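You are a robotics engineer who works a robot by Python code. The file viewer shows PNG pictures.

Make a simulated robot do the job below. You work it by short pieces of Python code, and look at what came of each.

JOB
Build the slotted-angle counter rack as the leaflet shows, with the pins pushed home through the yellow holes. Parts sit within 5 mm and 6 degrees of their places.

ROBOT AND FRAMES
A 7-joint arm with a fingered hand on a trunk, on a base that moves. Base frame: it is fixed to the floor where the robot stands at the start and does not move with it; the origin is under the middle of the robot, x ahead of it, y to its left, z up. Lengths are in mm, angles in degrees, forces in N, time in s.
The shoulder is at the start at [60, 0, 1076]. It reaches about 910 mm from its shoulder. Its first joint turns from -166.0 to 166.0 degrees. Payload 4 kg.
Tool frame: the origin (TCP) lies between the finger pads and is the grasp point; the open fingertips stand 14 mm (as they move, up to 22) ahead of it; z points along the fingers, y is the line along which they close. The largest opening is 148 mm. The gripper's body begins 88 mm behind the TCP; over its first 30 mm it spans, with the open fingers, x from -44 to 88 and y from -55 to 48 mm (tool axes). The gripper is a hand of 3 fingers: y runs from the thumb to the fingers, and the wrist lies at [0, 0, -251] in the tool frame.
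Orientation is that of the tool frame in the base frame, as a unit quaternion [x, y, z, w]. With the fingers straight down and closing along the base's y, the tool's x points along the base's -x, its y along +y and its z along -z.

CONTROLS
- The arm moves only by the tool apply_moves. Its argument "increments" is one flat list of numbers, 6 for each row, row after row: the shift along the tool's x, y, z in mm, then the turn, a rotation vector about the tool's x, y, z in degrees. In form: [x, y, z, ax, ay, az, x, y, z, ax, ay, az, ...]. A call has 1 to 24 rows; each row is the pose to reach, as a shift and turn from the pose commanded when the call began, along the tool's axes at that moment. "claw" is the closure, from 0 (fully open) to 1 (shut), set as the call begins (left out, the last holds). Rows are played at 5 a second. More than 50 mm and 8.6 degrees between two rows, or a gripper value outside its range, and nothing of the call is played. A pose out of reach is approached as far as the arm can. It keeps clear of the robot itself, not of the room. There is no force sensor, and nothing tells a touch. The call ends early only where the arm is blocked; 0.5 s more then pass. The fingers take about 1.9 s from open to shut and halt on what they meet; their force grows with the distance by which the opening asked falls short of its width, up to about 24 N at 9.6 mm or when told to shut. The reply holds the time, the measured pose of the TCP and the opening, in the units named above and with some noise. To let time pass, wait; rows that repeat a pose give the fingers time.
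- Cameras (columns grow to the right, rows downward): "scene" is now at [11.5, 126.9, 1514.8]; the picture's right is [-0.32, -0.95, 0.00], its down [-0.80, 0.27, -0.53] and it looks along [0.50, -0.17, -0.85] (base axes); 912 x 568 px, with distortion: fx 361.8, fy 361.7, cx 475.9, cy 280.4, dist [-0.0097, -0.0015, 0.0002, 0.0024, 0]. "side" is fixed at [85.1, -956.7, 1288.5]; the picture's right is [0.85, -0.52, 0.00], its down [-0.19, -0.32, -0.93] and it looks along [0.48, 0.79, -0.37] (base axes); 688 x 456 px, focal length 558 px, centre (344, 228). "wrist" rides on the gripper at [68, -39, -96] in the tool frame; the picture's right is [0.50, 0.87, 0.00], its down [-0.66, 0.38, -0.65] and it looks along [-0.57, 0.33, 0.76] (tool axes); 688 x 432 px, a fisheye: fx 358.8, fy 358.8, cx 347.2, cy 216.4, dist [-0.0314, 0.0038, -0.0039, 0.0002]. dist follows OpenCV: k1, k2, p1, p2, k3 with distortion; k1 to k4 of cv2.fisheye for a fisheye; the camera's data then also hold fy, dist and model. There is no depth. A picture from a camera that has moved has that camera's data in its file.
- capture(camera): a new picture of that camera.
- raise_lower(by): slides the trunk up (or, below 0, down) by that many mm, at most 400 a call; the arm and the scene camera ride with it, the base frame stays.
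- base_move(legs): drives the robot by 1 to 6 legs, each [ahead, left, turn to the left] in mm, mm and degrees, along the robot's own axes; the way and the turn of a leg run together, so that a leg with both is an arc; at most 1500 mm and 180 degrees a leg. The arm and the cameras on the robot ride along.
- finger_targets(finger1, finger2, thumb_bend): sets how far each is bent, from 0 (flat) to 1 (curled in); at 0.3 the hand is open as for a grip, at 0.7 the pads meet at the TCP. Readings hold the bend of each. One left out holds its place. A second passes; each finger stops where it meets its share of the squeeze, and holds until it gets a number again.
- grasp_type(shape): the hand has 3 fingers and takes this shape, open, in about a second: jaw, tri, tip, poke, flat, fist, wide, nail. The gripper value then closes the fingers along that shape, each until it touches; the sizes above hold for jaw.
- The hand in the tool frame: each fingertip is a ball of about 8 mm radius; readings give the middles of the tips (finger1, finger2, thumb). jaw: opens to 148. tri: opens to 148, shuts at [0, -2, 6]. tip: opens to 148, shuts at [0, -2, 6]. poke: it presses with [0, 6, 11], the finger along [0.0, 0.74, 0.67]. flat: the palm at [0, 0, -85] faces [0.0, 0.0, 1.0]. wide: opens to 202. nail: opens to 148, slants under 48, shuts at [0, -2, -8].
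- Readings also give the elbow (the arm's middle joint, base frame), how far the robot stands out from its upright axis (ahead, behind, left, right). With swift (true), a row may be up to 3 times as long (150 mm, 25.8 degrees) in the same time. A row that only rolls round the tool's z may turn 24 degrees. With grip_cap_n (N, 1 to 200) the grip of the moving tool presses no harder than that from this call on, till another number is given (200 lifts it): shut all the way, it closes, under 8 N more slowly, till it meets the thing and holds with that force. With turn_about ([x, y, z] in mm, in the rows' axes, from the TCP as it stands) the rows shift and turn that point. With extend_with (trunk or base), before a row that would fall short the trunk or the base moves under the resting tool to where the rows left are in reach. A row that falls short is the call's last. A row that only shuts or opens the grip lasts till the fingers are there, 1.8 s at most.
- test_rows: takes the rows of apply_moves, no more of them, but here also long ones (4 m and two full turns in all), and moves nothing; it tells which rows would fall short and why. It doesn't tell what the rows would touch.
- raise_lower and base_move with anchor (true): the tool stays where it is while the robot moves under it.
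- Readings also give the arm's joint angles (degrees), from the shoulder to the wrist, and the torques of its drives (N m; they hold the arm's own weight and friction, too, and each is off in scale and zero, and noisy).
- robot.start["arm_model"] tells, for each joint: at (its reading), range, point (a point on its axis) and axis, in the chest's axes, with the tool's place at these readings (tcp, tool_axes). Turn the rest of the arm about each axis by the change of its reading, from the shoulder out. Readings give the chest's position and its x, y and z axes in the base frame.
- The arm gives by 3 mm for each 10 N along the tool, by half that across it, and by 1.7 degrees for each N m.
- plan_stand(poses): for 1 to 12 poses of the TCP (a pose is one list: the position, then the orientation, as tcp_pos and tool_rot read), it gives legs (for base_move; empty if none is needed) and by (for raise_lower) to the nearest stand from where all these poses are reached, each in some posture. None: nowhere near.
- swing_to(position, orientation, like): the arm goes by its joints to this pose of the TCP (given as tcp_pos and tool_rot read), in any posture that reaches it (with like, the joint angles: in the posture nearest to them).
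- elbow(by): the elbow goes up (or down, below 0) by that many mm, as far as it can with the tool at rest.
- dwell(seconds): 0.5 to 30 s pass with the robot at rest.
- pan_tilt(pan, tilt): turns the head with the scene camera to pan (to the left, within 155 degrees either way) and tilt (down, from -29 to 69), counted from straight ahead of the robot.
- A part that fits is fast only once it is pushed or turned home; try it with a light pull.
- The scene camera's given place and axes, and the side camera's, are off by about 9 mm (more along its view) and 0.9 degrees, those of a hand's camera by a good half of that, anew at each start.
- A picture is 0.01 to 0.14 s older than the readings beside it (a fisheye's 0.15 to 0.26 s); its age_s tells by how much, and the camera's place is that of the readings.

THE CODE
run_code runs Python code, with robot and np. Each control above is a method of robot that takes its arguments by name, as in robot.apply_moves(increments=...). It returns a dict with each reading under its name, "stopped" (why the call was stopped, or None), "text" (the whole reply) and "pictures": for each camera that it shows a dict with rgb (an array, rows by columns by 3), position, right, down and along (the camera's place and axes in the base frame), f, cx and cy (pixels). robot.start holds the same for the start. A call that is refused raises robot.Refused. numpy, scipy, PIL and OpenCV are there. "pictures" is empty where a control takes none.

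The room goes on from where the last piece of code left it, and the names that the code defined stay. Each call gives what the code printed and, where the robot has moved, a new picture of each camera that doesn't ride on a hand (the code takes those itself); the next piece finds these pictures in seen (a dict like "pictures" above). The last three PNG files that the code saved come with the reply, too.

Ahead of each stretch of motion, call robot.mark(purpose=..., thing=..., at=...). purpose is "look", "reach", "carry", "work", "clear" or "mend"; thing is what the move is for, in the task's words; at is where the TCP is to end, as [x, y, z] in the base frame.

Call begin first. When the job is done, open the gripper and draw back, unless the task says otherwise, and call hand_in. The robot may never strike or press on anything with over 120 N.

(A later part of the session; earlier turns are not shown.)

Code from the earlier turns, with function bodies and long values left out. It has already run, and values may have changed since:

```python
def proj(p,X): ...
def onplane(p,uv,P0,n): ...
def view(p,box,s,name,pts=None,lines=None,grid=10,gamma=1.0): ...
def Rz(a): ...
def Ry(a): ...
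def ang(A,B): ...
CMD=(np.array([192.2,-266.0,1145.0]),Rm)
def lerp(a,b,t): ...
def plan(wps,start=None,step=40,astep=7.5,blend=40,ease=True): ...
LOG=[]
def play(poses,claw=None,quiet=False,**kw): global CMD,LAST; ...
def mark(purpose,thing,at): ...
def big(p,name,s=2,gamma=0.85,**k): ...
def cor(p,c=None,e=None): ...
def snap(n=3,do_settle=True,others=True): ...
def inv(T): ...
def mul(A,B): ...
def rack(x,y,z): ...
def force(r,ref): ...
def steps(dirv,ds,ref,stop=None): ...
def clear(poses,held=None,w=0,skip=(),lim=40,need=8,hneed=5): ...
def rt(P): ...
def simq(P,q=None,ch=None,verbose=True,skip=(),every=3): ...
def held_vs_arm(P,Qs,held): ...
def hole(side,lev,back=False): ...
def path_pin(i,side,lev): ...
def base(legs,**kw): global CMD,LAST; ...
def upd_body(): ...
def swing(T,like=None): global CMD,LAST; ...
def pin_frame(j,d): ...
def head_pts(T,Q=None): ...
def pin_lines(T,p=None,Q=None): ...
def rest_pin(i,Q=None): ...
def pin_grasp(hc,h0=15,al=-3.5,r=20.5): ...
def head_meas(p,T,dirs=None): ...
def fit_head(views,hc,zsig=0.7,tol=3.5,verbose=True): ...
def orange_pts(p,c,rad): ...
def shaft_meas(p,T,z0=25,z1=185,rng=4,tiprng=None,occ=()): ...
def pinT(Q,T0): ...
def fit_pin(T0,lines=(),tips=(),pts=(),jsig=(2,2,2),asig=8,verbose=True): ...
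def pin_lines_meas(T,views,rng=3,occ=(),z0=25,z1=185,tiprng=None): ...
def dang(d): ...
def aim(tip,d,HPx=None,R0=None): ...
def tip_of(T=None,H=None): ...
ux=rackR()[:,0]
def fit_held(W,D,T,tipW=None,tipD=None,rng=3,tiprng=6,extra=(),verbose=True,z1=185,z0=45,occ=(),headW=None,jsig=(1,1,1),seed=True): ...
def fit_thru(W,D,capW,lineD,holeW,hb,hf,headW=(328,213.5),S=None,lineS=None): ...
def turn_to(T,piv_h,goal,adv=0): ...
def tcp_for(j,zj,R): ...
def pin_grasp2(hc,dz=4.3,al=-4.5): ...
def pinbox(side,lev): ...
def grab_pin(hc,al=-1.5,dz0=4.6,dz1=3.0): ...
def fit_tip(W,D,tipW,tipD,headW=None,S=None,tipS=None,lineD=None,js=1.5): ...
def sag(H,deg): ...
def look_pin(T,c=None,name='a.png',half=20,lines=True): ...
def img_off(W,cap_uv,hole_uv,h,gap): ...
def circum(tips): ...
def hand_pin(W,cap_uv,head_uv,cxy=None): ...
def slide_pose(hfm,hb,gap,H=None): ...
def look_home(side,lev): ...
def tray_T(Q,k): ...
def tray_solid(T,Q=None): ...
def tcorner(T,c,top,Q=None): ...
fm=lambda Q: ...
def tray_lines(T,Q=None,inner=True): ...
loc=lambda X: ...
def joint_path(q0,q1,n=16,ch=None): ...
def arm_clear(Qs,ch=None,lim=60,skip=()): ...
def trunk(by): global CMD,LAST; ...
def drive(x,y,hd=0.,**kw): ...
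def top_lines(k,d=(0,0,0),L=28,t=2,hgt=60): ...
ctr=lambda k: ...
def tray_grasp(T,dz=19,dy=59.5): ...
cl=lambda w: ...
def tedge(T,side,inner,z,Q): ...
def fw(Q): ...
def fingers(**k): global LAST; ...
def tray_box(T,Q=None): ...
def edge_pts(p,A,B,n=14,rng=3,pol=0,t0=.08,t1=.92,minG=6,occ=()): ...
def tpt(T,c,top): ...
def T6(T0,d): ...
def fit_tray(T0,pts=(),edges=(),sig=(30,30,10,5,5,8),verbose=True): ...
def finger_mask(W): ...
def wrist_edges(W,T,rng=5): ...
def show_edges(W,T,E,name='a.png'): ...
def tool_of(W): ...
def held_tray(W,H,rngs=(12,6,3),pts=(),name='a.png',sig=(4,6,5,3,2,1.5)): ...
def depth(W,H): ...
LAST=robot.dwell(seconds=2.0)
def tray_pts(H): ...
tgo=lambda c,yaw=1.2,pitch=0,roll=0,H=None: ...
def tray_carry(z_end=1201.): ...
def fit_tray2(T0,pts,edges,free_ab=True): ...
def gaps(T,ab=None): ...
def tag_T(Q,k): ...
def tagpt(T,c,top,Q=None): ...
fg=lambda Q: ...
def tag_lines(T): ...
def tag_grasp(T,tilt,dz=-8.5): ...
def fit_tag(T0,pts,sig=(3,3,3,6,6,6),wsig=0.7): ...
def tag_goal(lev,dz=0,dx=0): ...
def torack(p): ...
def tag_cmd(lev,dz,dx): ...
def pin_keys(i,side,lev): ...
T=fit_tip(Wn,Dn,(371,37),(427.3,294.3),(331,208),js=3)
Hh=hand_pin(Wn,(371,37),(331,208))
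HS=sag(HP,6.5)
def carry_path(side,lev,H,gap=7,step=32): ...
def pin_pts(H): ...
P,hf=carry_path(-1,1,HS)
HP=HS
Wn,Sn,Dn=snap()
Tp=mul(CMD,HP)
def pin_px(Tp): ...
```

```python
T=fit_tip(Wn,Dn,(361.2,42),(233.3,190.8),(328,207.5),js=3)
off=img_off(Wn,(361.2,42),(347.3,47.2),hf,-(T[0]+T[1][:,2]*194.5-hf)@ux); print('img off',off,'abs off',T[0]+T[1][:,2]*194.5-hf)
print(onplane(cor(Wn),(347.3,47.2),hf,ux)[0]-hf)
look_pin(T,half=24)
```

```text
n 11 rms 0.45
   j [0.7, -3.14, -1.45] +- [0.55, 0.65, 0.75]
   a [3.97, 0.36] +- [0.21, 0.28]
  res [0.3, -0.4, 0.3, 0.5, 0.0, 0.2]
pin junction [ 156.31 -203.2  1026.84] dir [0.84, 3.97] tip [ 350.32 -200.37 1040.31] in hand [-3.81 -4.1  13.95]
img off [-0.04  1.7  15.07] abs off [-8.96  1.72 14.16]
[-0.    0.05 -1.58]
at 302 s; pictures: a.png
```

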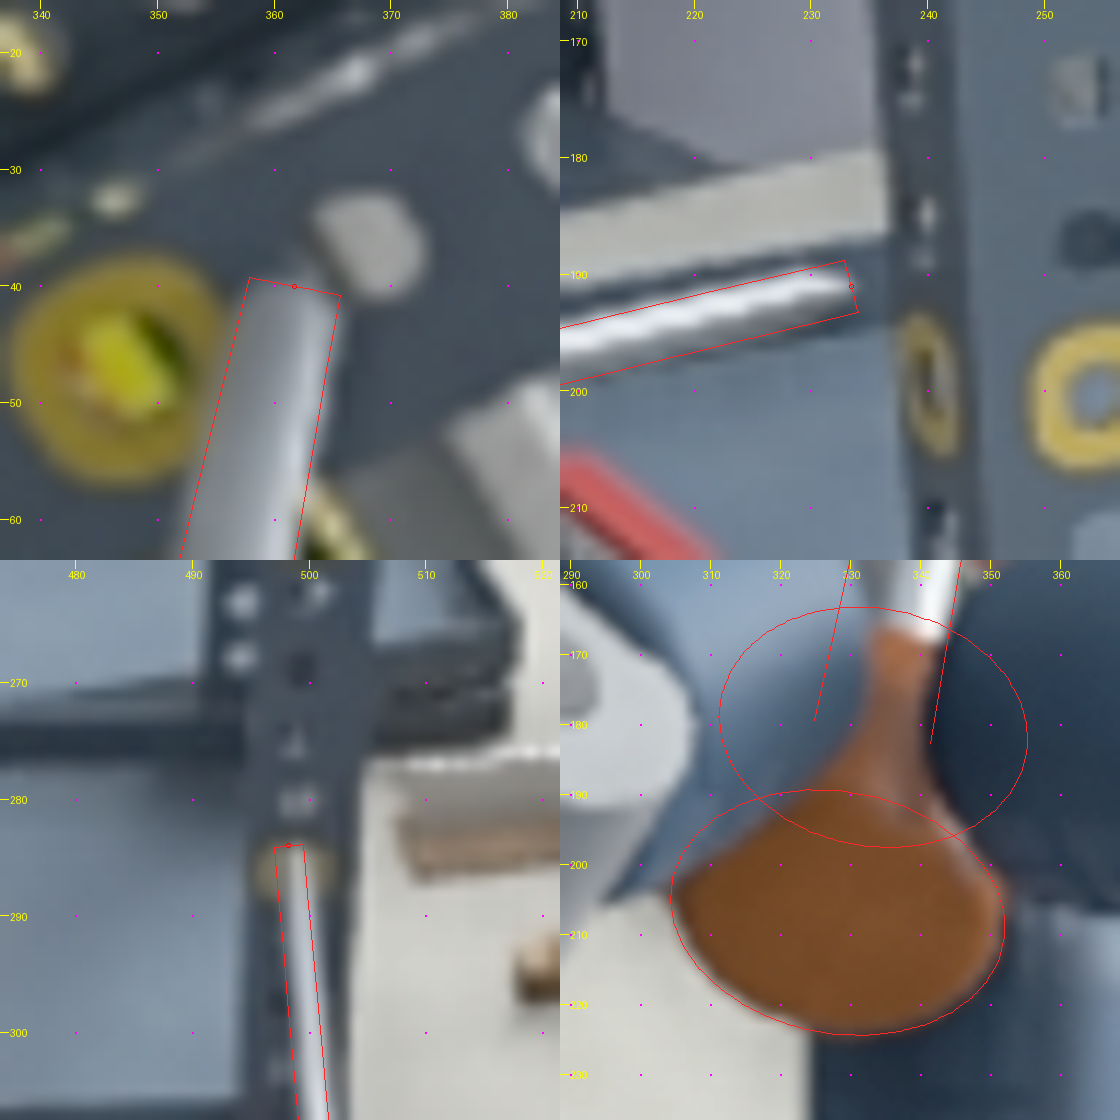

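```python
HP=mul(inv(CMD),T)
G=aim(hf-ux*3+[0,0,-0.6],ux); r=play(plan([G],step=10,astep=2))
Wn,Sn,Dn=snap(); Tp=mul(CMD,HP); look_pin(Tp,half=18,lines=False); pin_px(Tp)
```

```text
t 303.6 stopped None tcp [ 149.2 -207.1 1033.4] err [0.6  0.94 0.94] rot err [-0.   -0.05  0.12] w 15.1 
  q [-0.4, 42.2, 14.4, 132.2, 11.9, -78.9, 49.4] tq [-0.11, -14.35, 0.78, -2.98, -0.31, -1.09, 0.04] 
  tips [[5.2, 4.0, 3.6], [-13.2, 7.8, 4.2], [0.0, -14.4, 5.6]] elbow [-158.0, -278.1, 1376.7] chest [-472.9, -290.5, 1149.6]
snap: cam-cmd [ 1.33 -1.3   1.63] read-cmd [0.6  1.14 0.84] rot [-0.04, -0.01, 0.15]
capW [[360.81  40.82]] tipD [[238.42 200.18]] headW [[325.98 205.79]] holeW [[361.97  38.02]] holeD [[240.28 199.46]]
at 304 s; pictures: scene, side, a.png
```

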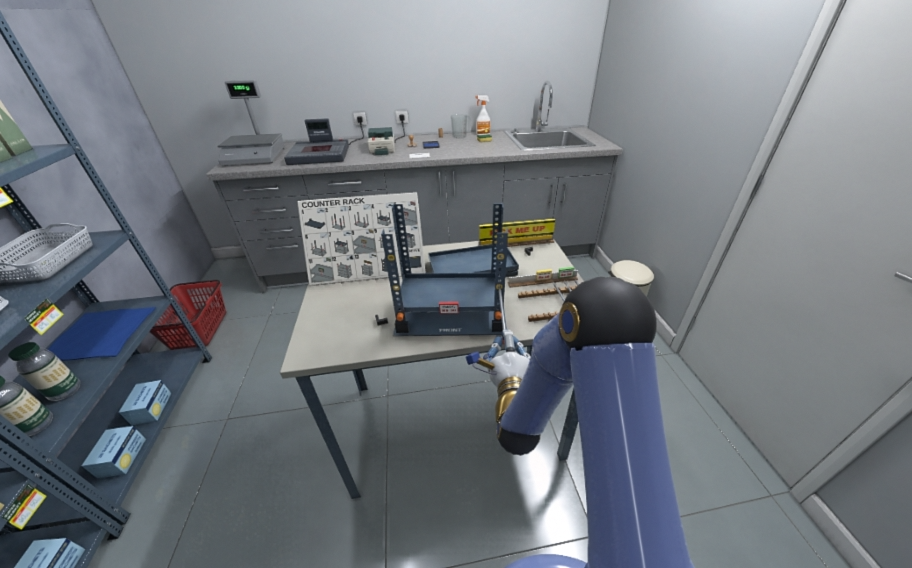

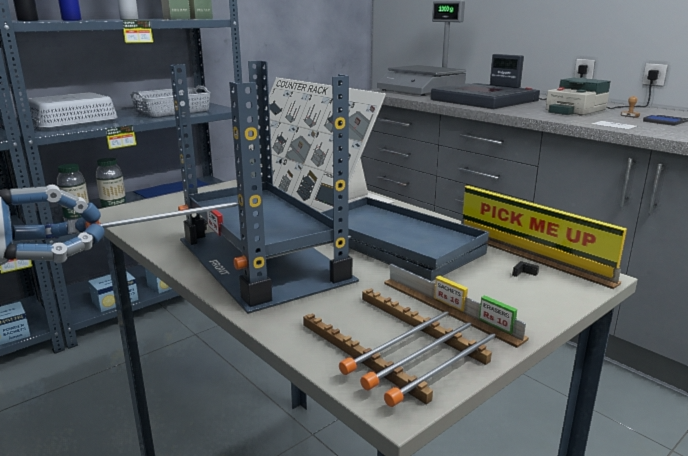

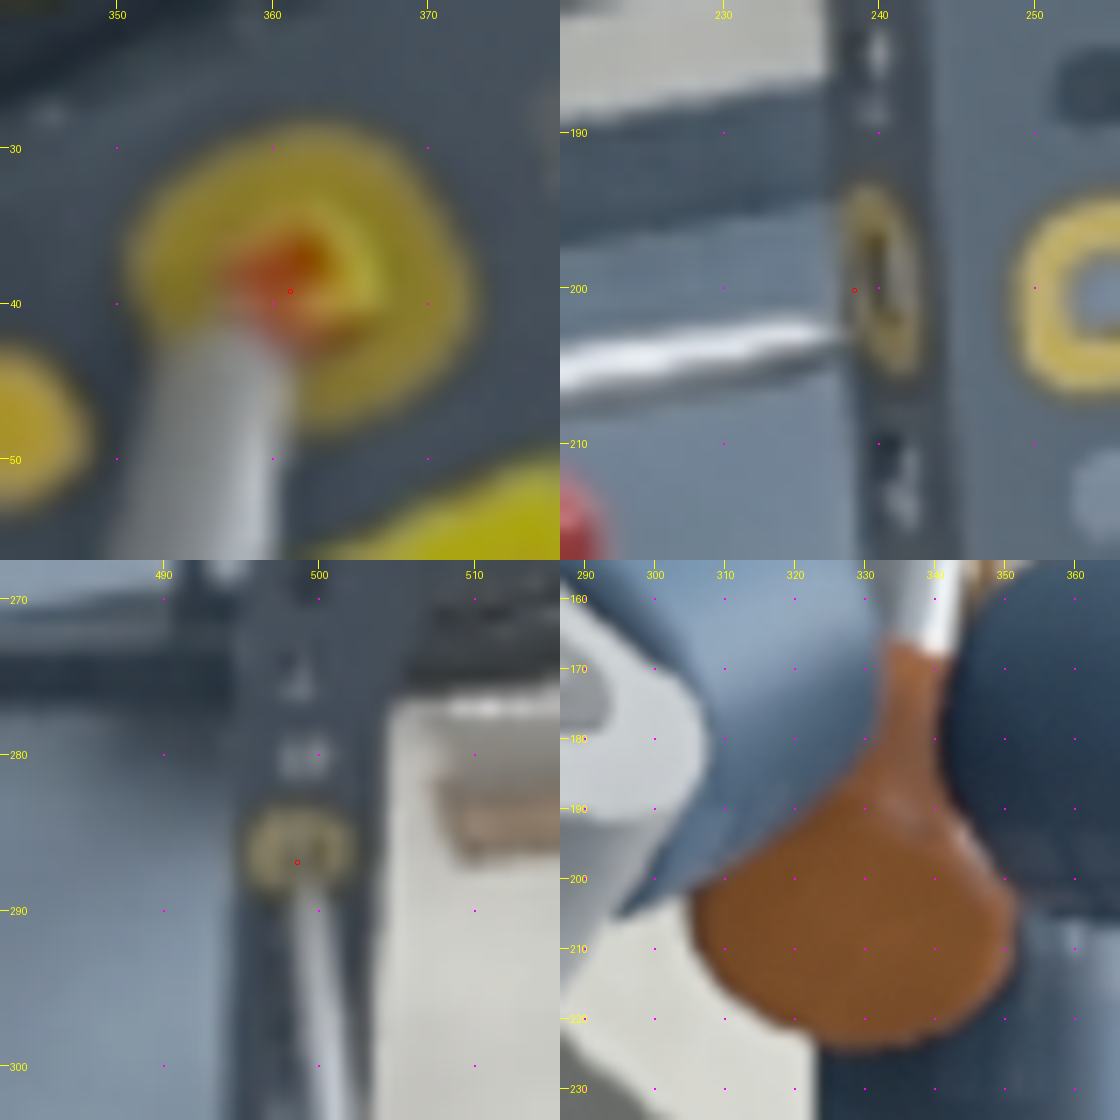

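```python
T=fit_tip(Wn,Dn,(357.2,44),(237.8,203.2),(328,207.5),js=1.5)
tip=T[0]+T[1][:,2]*194.5; gap=-(tip-hf)@ux
off=img_off(Wn,(357.2,44),(361.7,38.3),hf,gap); print('img off',off,'abs off',tip-hf,gap)
HP=mul(inv(CMD),T)
G=aim(tip-off+ux*(gap-2.5)+[0,0,0.7],Ry(0.3)@ux); r=play([G])
Wn,Sn,Dn=snap(); Tp=mul(CMD,HP); look_pin(Tp,half=18,lines=False); pin_px(Tp)
```

```text
n 11 rms 0.32
   j [0.55, 0.22, -1.18] +- [0.52, 0.57, 0.65]
   a [-1.38, 0.17] +- [0.2, 0.26]
  res [-0.2, -0.0, 0.5, -0.2, -0.1, 0.0]
pin junction [ 160.65 -206.47 1026.1 ] dir [1.03, -1.38] tip [ 355.06 -202.98 1021.41] in hand [-3.56 -3.7  12.72]
img off [ 0.02 -0.74 -4.17] abs off [-4.22 -0.89 -4.73] 4.23631952246753
t 304.8 stopped None tcp [ 151.8 -206.  1034. ] err [1.63 1.88 0.56] rot err [-0.    0.08 -0.13] w 15.1 
  q [-0.5, 42.8, 14.3, 131.9, 11.5, -80.1, 49.4] tq [-0.51, -14.42, 1.13, -3.48, -0.17, -1.12, -0.05] 
  tips [[5.2, 4.0, 3.6], [-13.2, 7.8, 4.2], [0.0, -14.4, 5.6]] elbow [-155.1, -274.9, 1372.2] chest [-472.9, -290.4, 1149.6]
snap: cam-cmd [0.29 0.62 0.83] read-cmd [1.93 1.98 1.06] rot [-0.04, 0.2, -0.05]
capW [[357.86  43.86]] tipD [[238.71 199.67]] headW [[329.23 208.82]] holeW [[358.13  41.53]] holeD [[240.28 199.46]]
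at 305 s; pictures: scene, side, a.png
```

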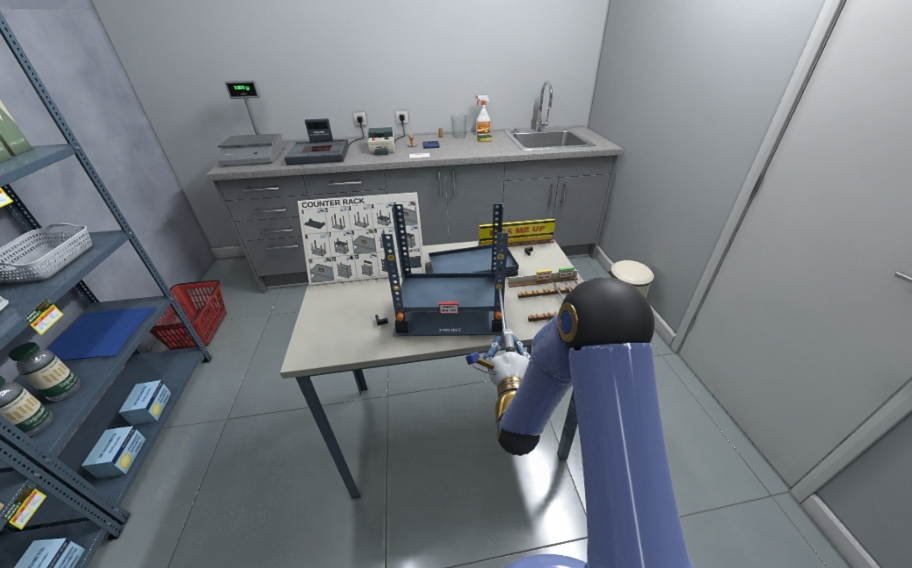

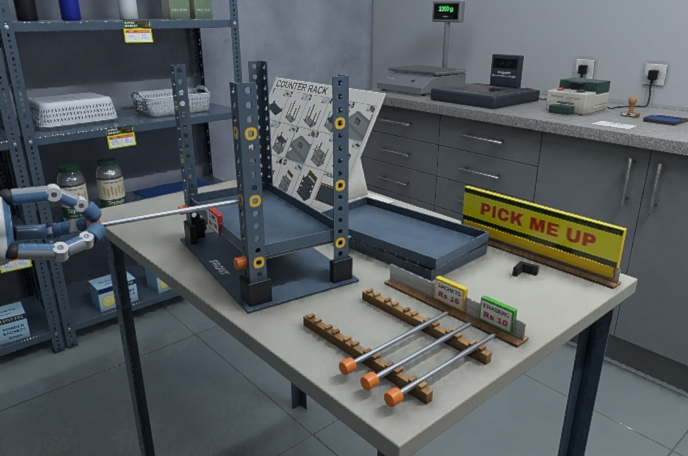

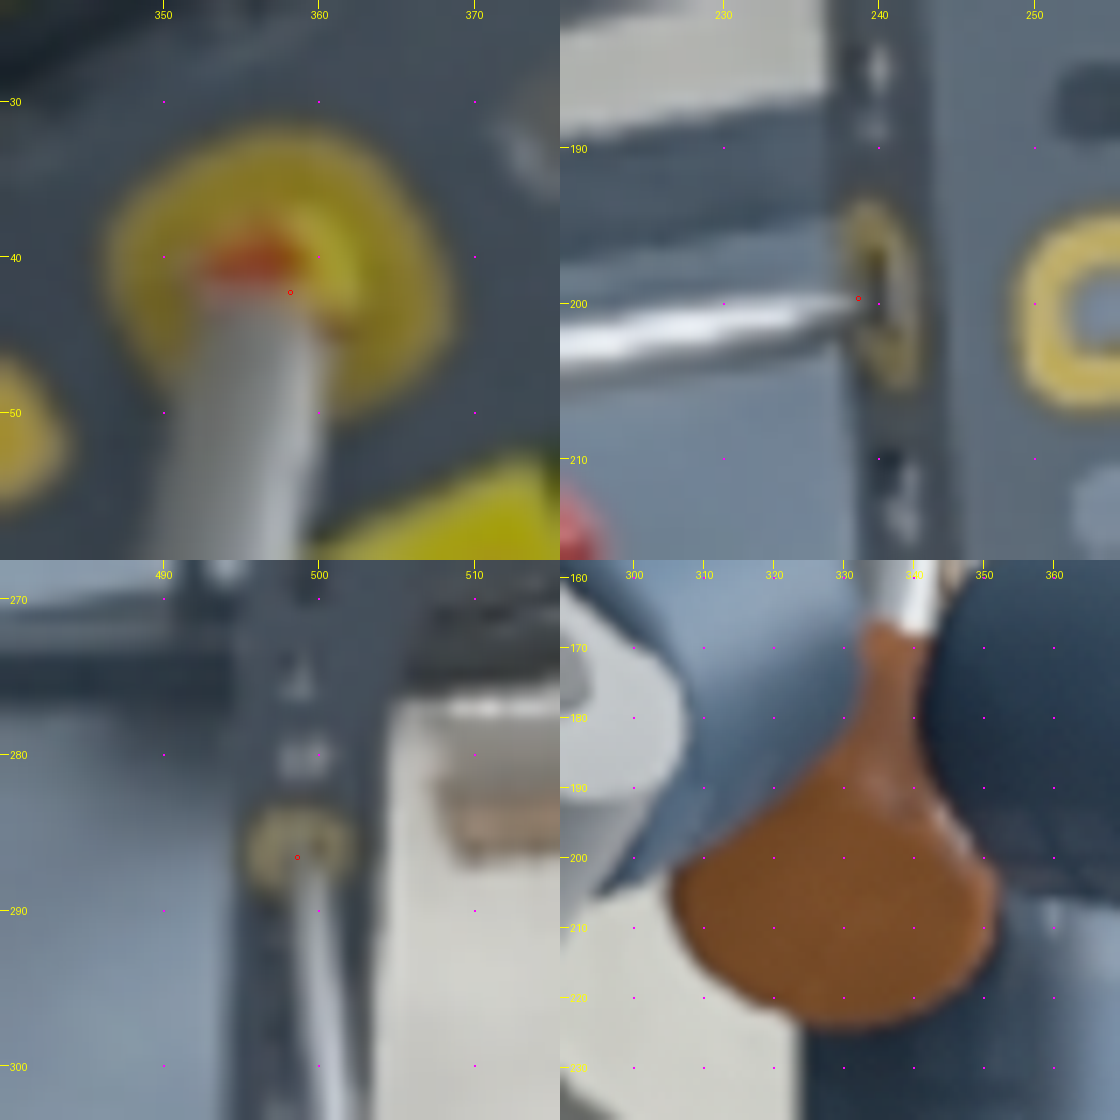

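```python
off=img_off(Wn,(356.3,44.6),(357.4,41.4),hf,2.5); print(off)
mark('work','pin',CMD[0]+ux*197); REF=LAST
CMD0=CMD; play([(CMD[0]-off+[0,0,0.6]+ux*2,CMD[1])],quiet=True)
steps(ux,[4,9,17],REF,stop=3)
Wn,Sn,Dn=snap(); Tp=mul(CMD,HP); look_pin(Tp,c=hf,half=24,lines=True); pin_px(Tp)
```

```text
[ 0.01 -0.44 -0.84]
cmd 4.0 moved 6.0 F [-0.09 -0.11 -0.2 ] t 306.4
cmd 9.0 moved 9.1 F [-0.39  0.   -0.13] t 307.1
cmd 17.0 moved 17.9 F [-0.92  0.01 -0.08] t 307.8
snap: cam-cmd [0.32 0.55 0.81] read-cmd [ 0.75  0.45 -0.68] rot [-0.03, 0.12, -0.01]
capW [[357.95  43.36]] tipD [[250.4  196.54]] headW [[329.78 207.16]] holeW [[355.73  48.38]] holeD [[240.28 199.46]]
at 308 s; pictures: scene, side, a.png
```

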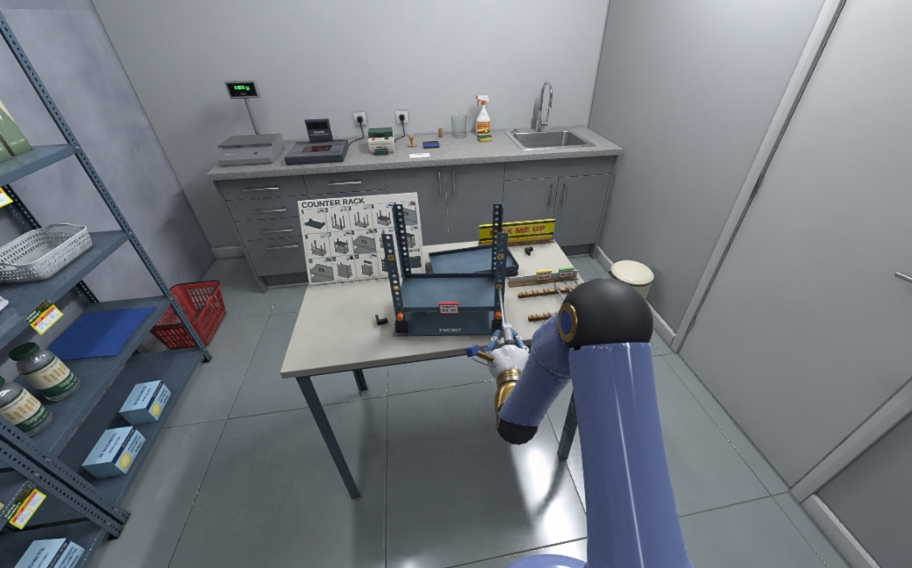

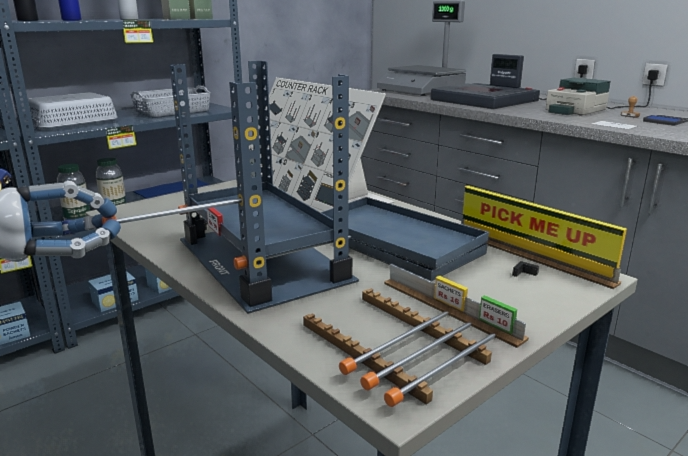

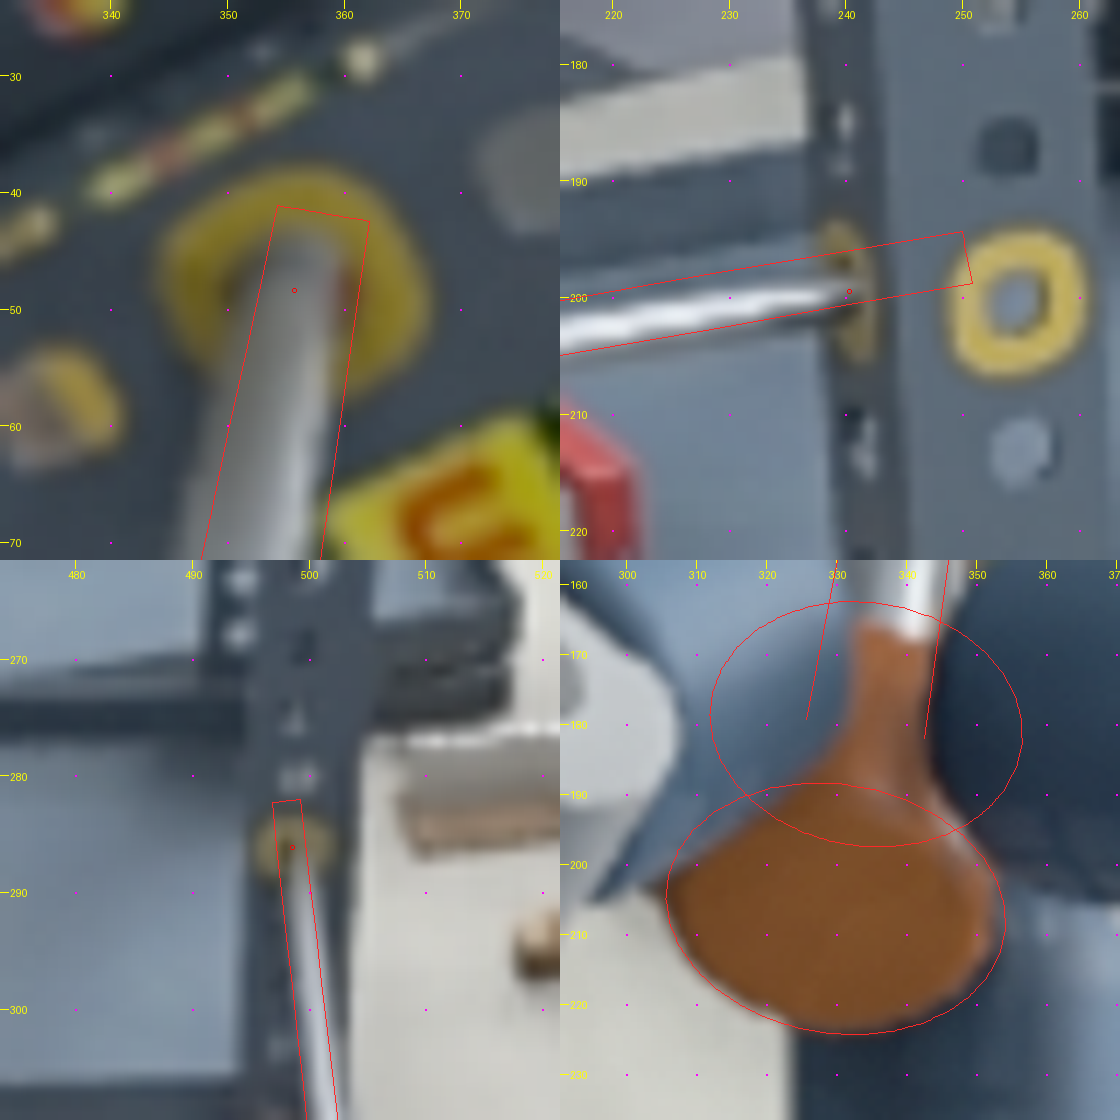

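```python
def through(hf,dz=-1):
    global HP
    j=mul(CMD,HP)[0]; d=hf+[0,0,dz]-j; d/=np.linalg.norm(d); HP=mul(inv(CMD),pin_frame(j,d)); print('dir',dang(d),'j',j)
through(hf); hb=rack(88,-144.1,176)
G=slide_pose(hf,hb,6); print(G[0]-CMD[0],ang(G[1],CMD[1]))
P=plan([G],step=22); r=play(P); print(force(r,REF))
Wn,Sn,Dn=snap(); Tp=mul(CMD,HP); look_pin(Tp,c=hb,half=18,lines=False); pin_px(Tp); print('hbW',proj(cor(Wn),hb),'hbD',proj(cor(Dn),hb)); big(Wn,'b.png',2)
```

```text
dir [1.08, -1.16] j [ 181.31 -205.44 1028.74]
[155.33   2.85  -3.98] 1.3877183507404371
t 311.0 stopped None tcp [ 326.  -204.3 1031.3] err [ 1.51 -0.1   0.4 ] rot err [-0.17  0.01 -0.03] w 15.8 
  q [-0.4, 56.4, 12.1, 94.0, 8.6, -57.1, 45.7] tq [-0.56, -16.72, 0.96, -4.76, -0.21, -0.59, 0.02] 
  tips [[4.4, 4.1, 3.9], [-13.3, 9.6, 5.2], [-0.5, -14.4, 4.0]] elbow [-111.0, -277.6, 1307.5] chest [-473.0, -290.4, 1149.6]
[-10.87  -1.07   1.61]
snap: cam-cmd [-0.46 -0.73  1.07] read-cmd [ 1.51 -0.    0.3 ] rot [-0.14, -0.02, -0.06]
capW [[354.29  45.  ]] tipD [[338.45 181.9 ]] headW [[328.94 206.36]] holeW [[339.48 148.38]] holeD [[240.28 199.46]]
hbW [[355.14  41.54]] hbD [[341.55 181.15]]
at 311 s; pictures: scene, side, a.png, b.png
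```

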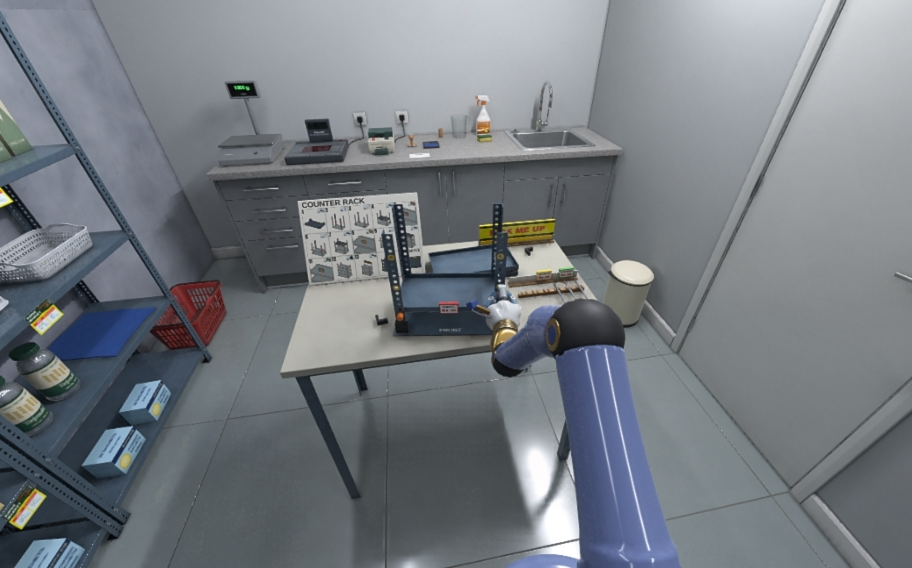

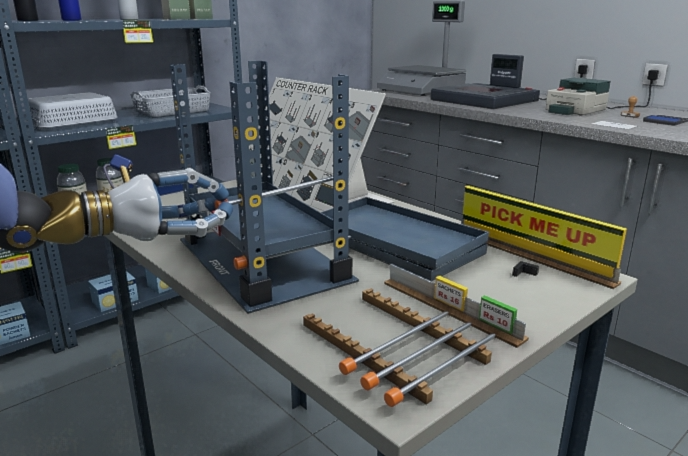

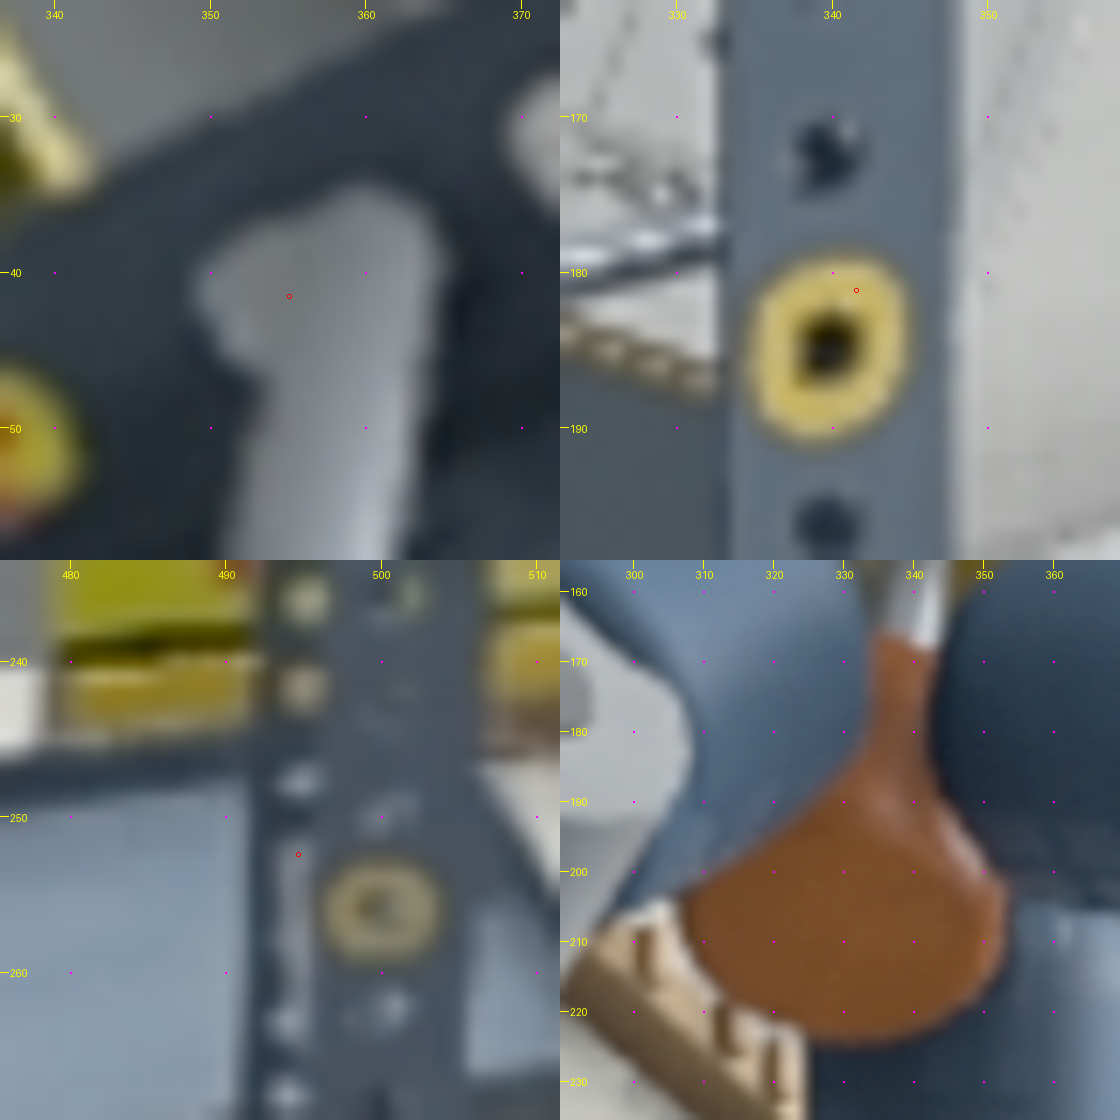

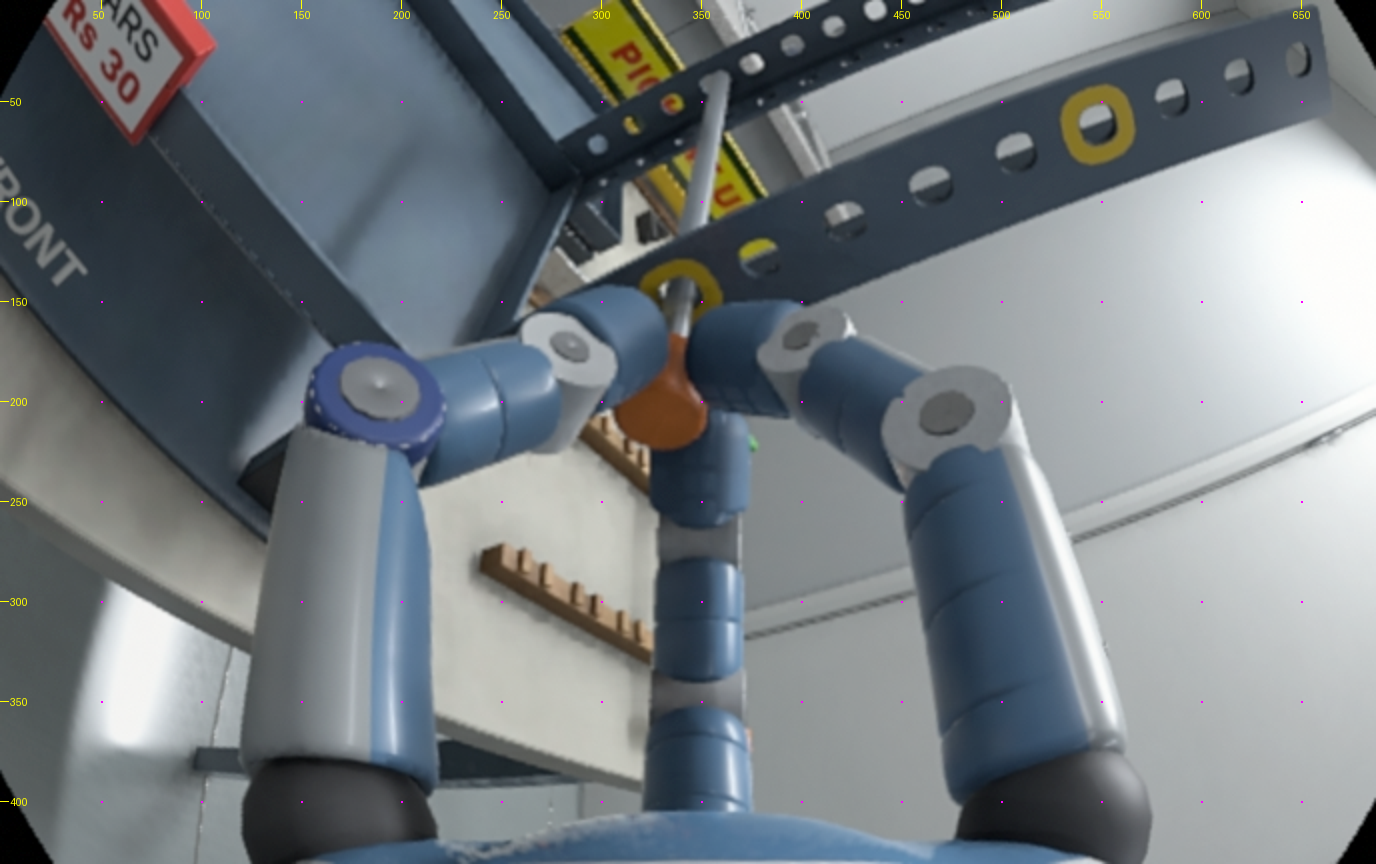

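```python
view(cor(Dn),(255,170,345,205),12,'a.png',gamma=0.8,lines=pin_lines(Tp,cor(Dn)))
print(img_off(Wn,(360.3,38.8),(354.4,41.5),hb,6))
```

```text
[-0.05  2.22  7.48]
at 311 s; pictures: a.png
```

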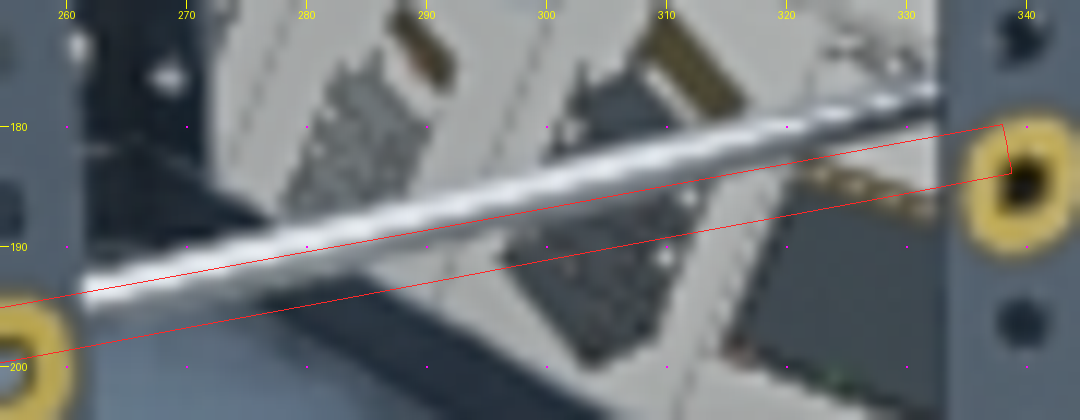

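```python
T=fit_tip(Wn,Dn,(360.3,38.8),None,(330,208),lineD=[(262,194.3),(300,185.2),(331,177.8)],js=1.5)
tip=T[0]+T[1][:,2]*194.5; print('tip-hb',tip-hb,'at front hole',T[0]+T[1][:,2]*((hf-T[0])@ux)-hf)
HP=mul(inv(CMD),T); gap=-(tip-hb)@ux
off=img_off(Wn,(360.3,38.8),(354.4,41.5),hb,gap); print(off,gap)
G=turn_to(T,hf,tip-off+[0,0,0.8],adv=gap-3.5); print(G[0]-CMD[0],ang(G[1],CMD[1]))
REF=LAST; r=play([lerp(CMD,G,0.5),G]); print(force(r,REF))
Wn,Sn,Dn=snap(); Tp=mul(CMD,HP); look_pin(Tp,c=hb,half=18,lines=False); pin_px(Tp); print('hbW',proj(cor(Wn),hb),'hbD',proj(cor(Dn),hb))
view(cor(Dn),(255,170,345,205),12,'b.png',gamma=0.8,lines=pin_lines(pin_frame(hf,ux),cor(Dn)))
```

```text
n 12 rms 0.39
   j [0.62, 0.37, -0.31] +- [0.5, 0.64, 0.89]
   a [2.18, -1.0] +- [0.23, 0.27]
  res [0.3, -0.3, -0.8, 0.4, -0.6, -0.1, 0.0]
pin junction [ 336.48 -202.94 1025.68] dir [2.2, 2.4] tip [ 530.67 -195.48 1033.84] in hand [-3.23 -3.08 12.36]
tip-hb [-6.58  2.88  7.7 ] at front hole [-0.02  0.03  0.49]
[-0.05  2.34  7.56] 6.514174041516022
[3.18 0.55 1.38] 2.3877845714469887
t 312.3 stopped None tcp [ 326.8 -204.1 1032.6] err [-0.87 -0.45  0.32] rot err [ 0.   -0.25  0.04] w 16.1 
  q [-0.7, 55.4, 12.2, 93.4, 10.9, -53.8, 44.4] tq [0.21, -17.39, 0.62, -4.67, 0.02, -0.49, 0.05] 
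  tips [[4.4, 4.1, 3.9], [-12.6, 8.4, 4.9], [-0.5, -14.4, 4.0]] elbow [-114.6, -277.9, 1312.5] chest [-473.1, -290.3, 1149.6]
[-0.89  0.62 -0.11]
snap: cam-cmd [-1.43 -2.16  1.28] read-cmd [-0.87 -0.65  0.42] rot [0.04, -0.2, 0.0]
capW [[359.92  37.99]] tipD [[339.62 180.8 ]] headW [[329.23 205.64]] holeW [[338.11 150.53]] holeD [[240.28 199.46]]
hbW [[359.87  36.48]] hbD [[341.55 181.15]]
at 313 s; pictures: scene, side, a.png, b.png
```

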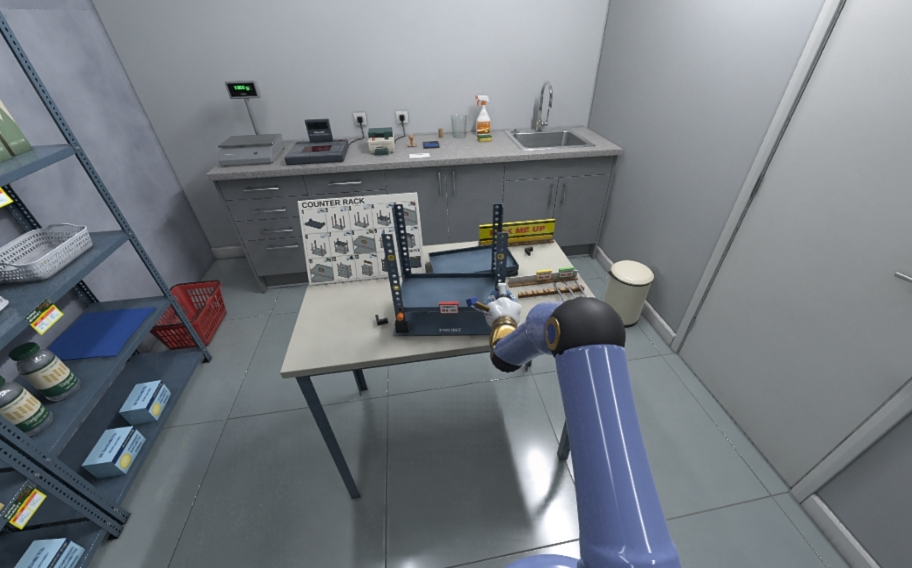

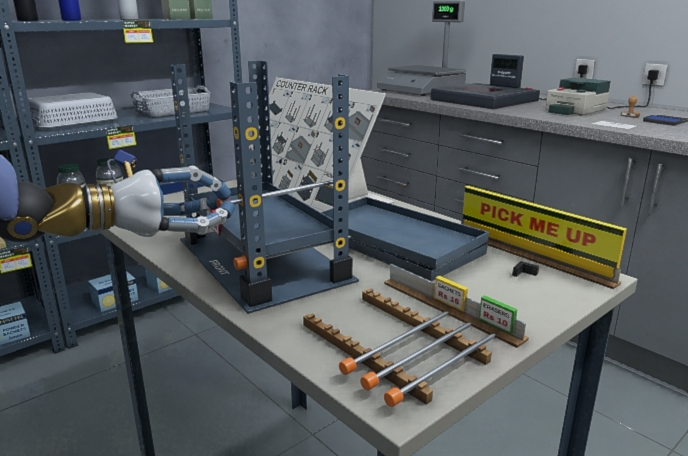

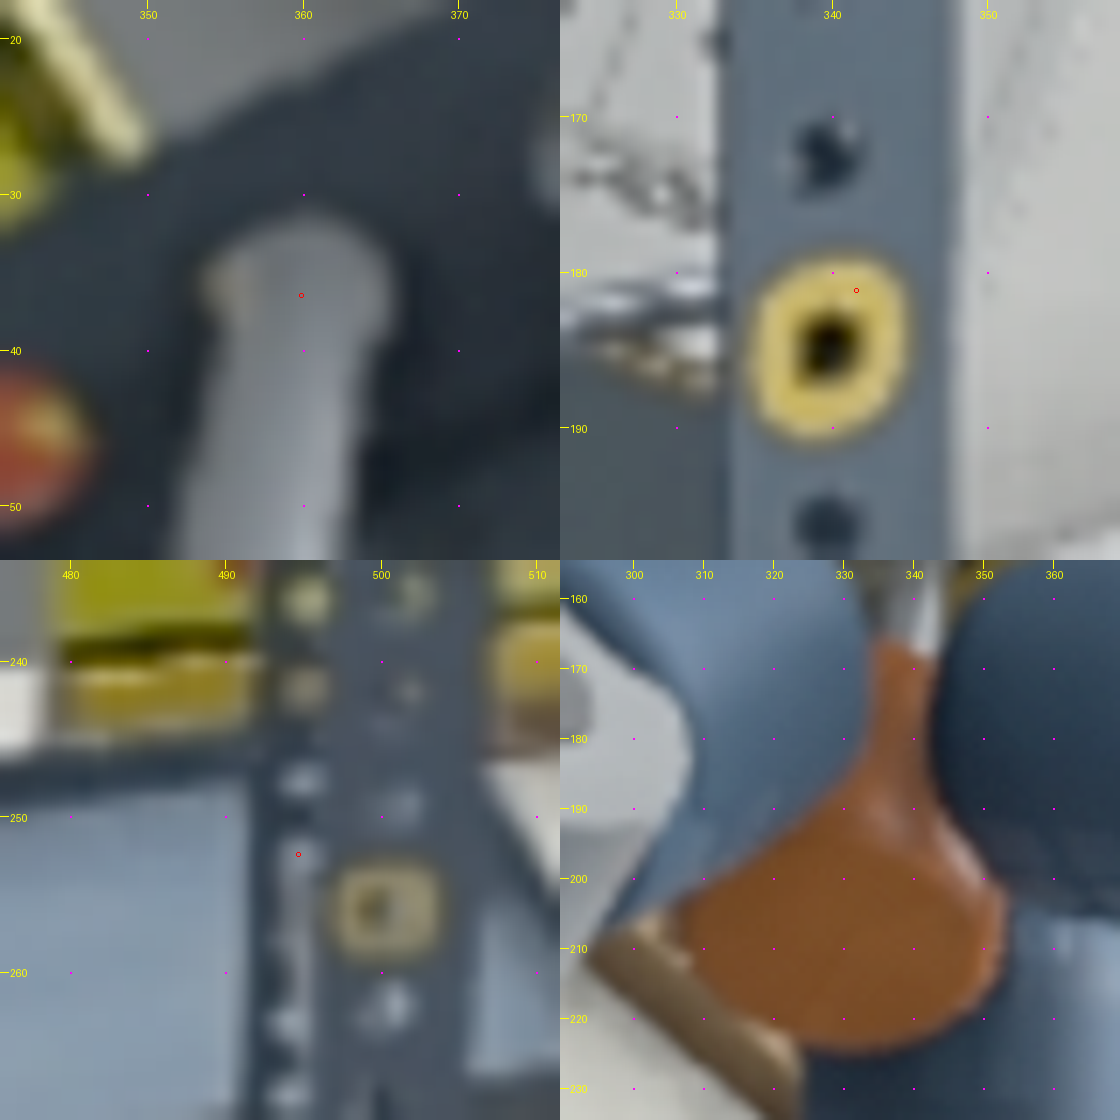

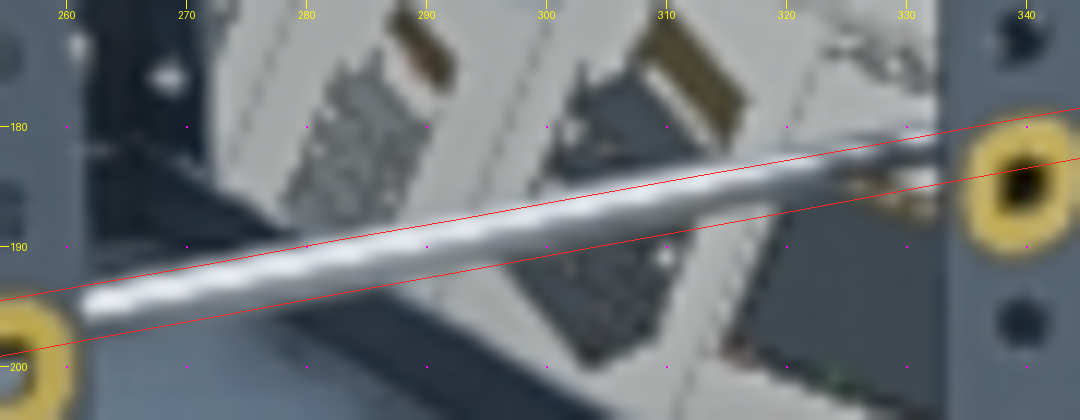

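```python
REF=LAST; print('to go',(hf-mul(CMD,HP)[0])@ux)
steps(ux,[5,10,15,18,20,21.5],REF,stop=4.5)
Wn,Sn,Dn=snap(do_settle=False); look_home(-1,1)
```

```text
to go 19.82264697948484
cmd 5.0 moved 4.9 F [ 2.07  0.05 -0.37] t 313.3
cmd 10.0 moved 9.8 F [ 0.66 -0.37 -0.76] t 314.0
cmd 15.0 moved 14.2 F [-0.31 -0.2   0.65] t 314.7
cmd 18.0 moved 17.9 F [ 0.81 -0.39  0.89] t 315.4
cmd 20.0 moved 19.5 F [1.29 0.31 1.  ] t 316.1
cmd 21.5 moved 20.4 F [-0.95  0.3  -0.03] t 316.6
snap: cam-cmd [-2.57 -0.    0.49] read-cmd [-1.06 -0.6   0.82] rot [-0.01, -0.12, 0.03]
at 317 s; pictures: scene, side, a.png
```

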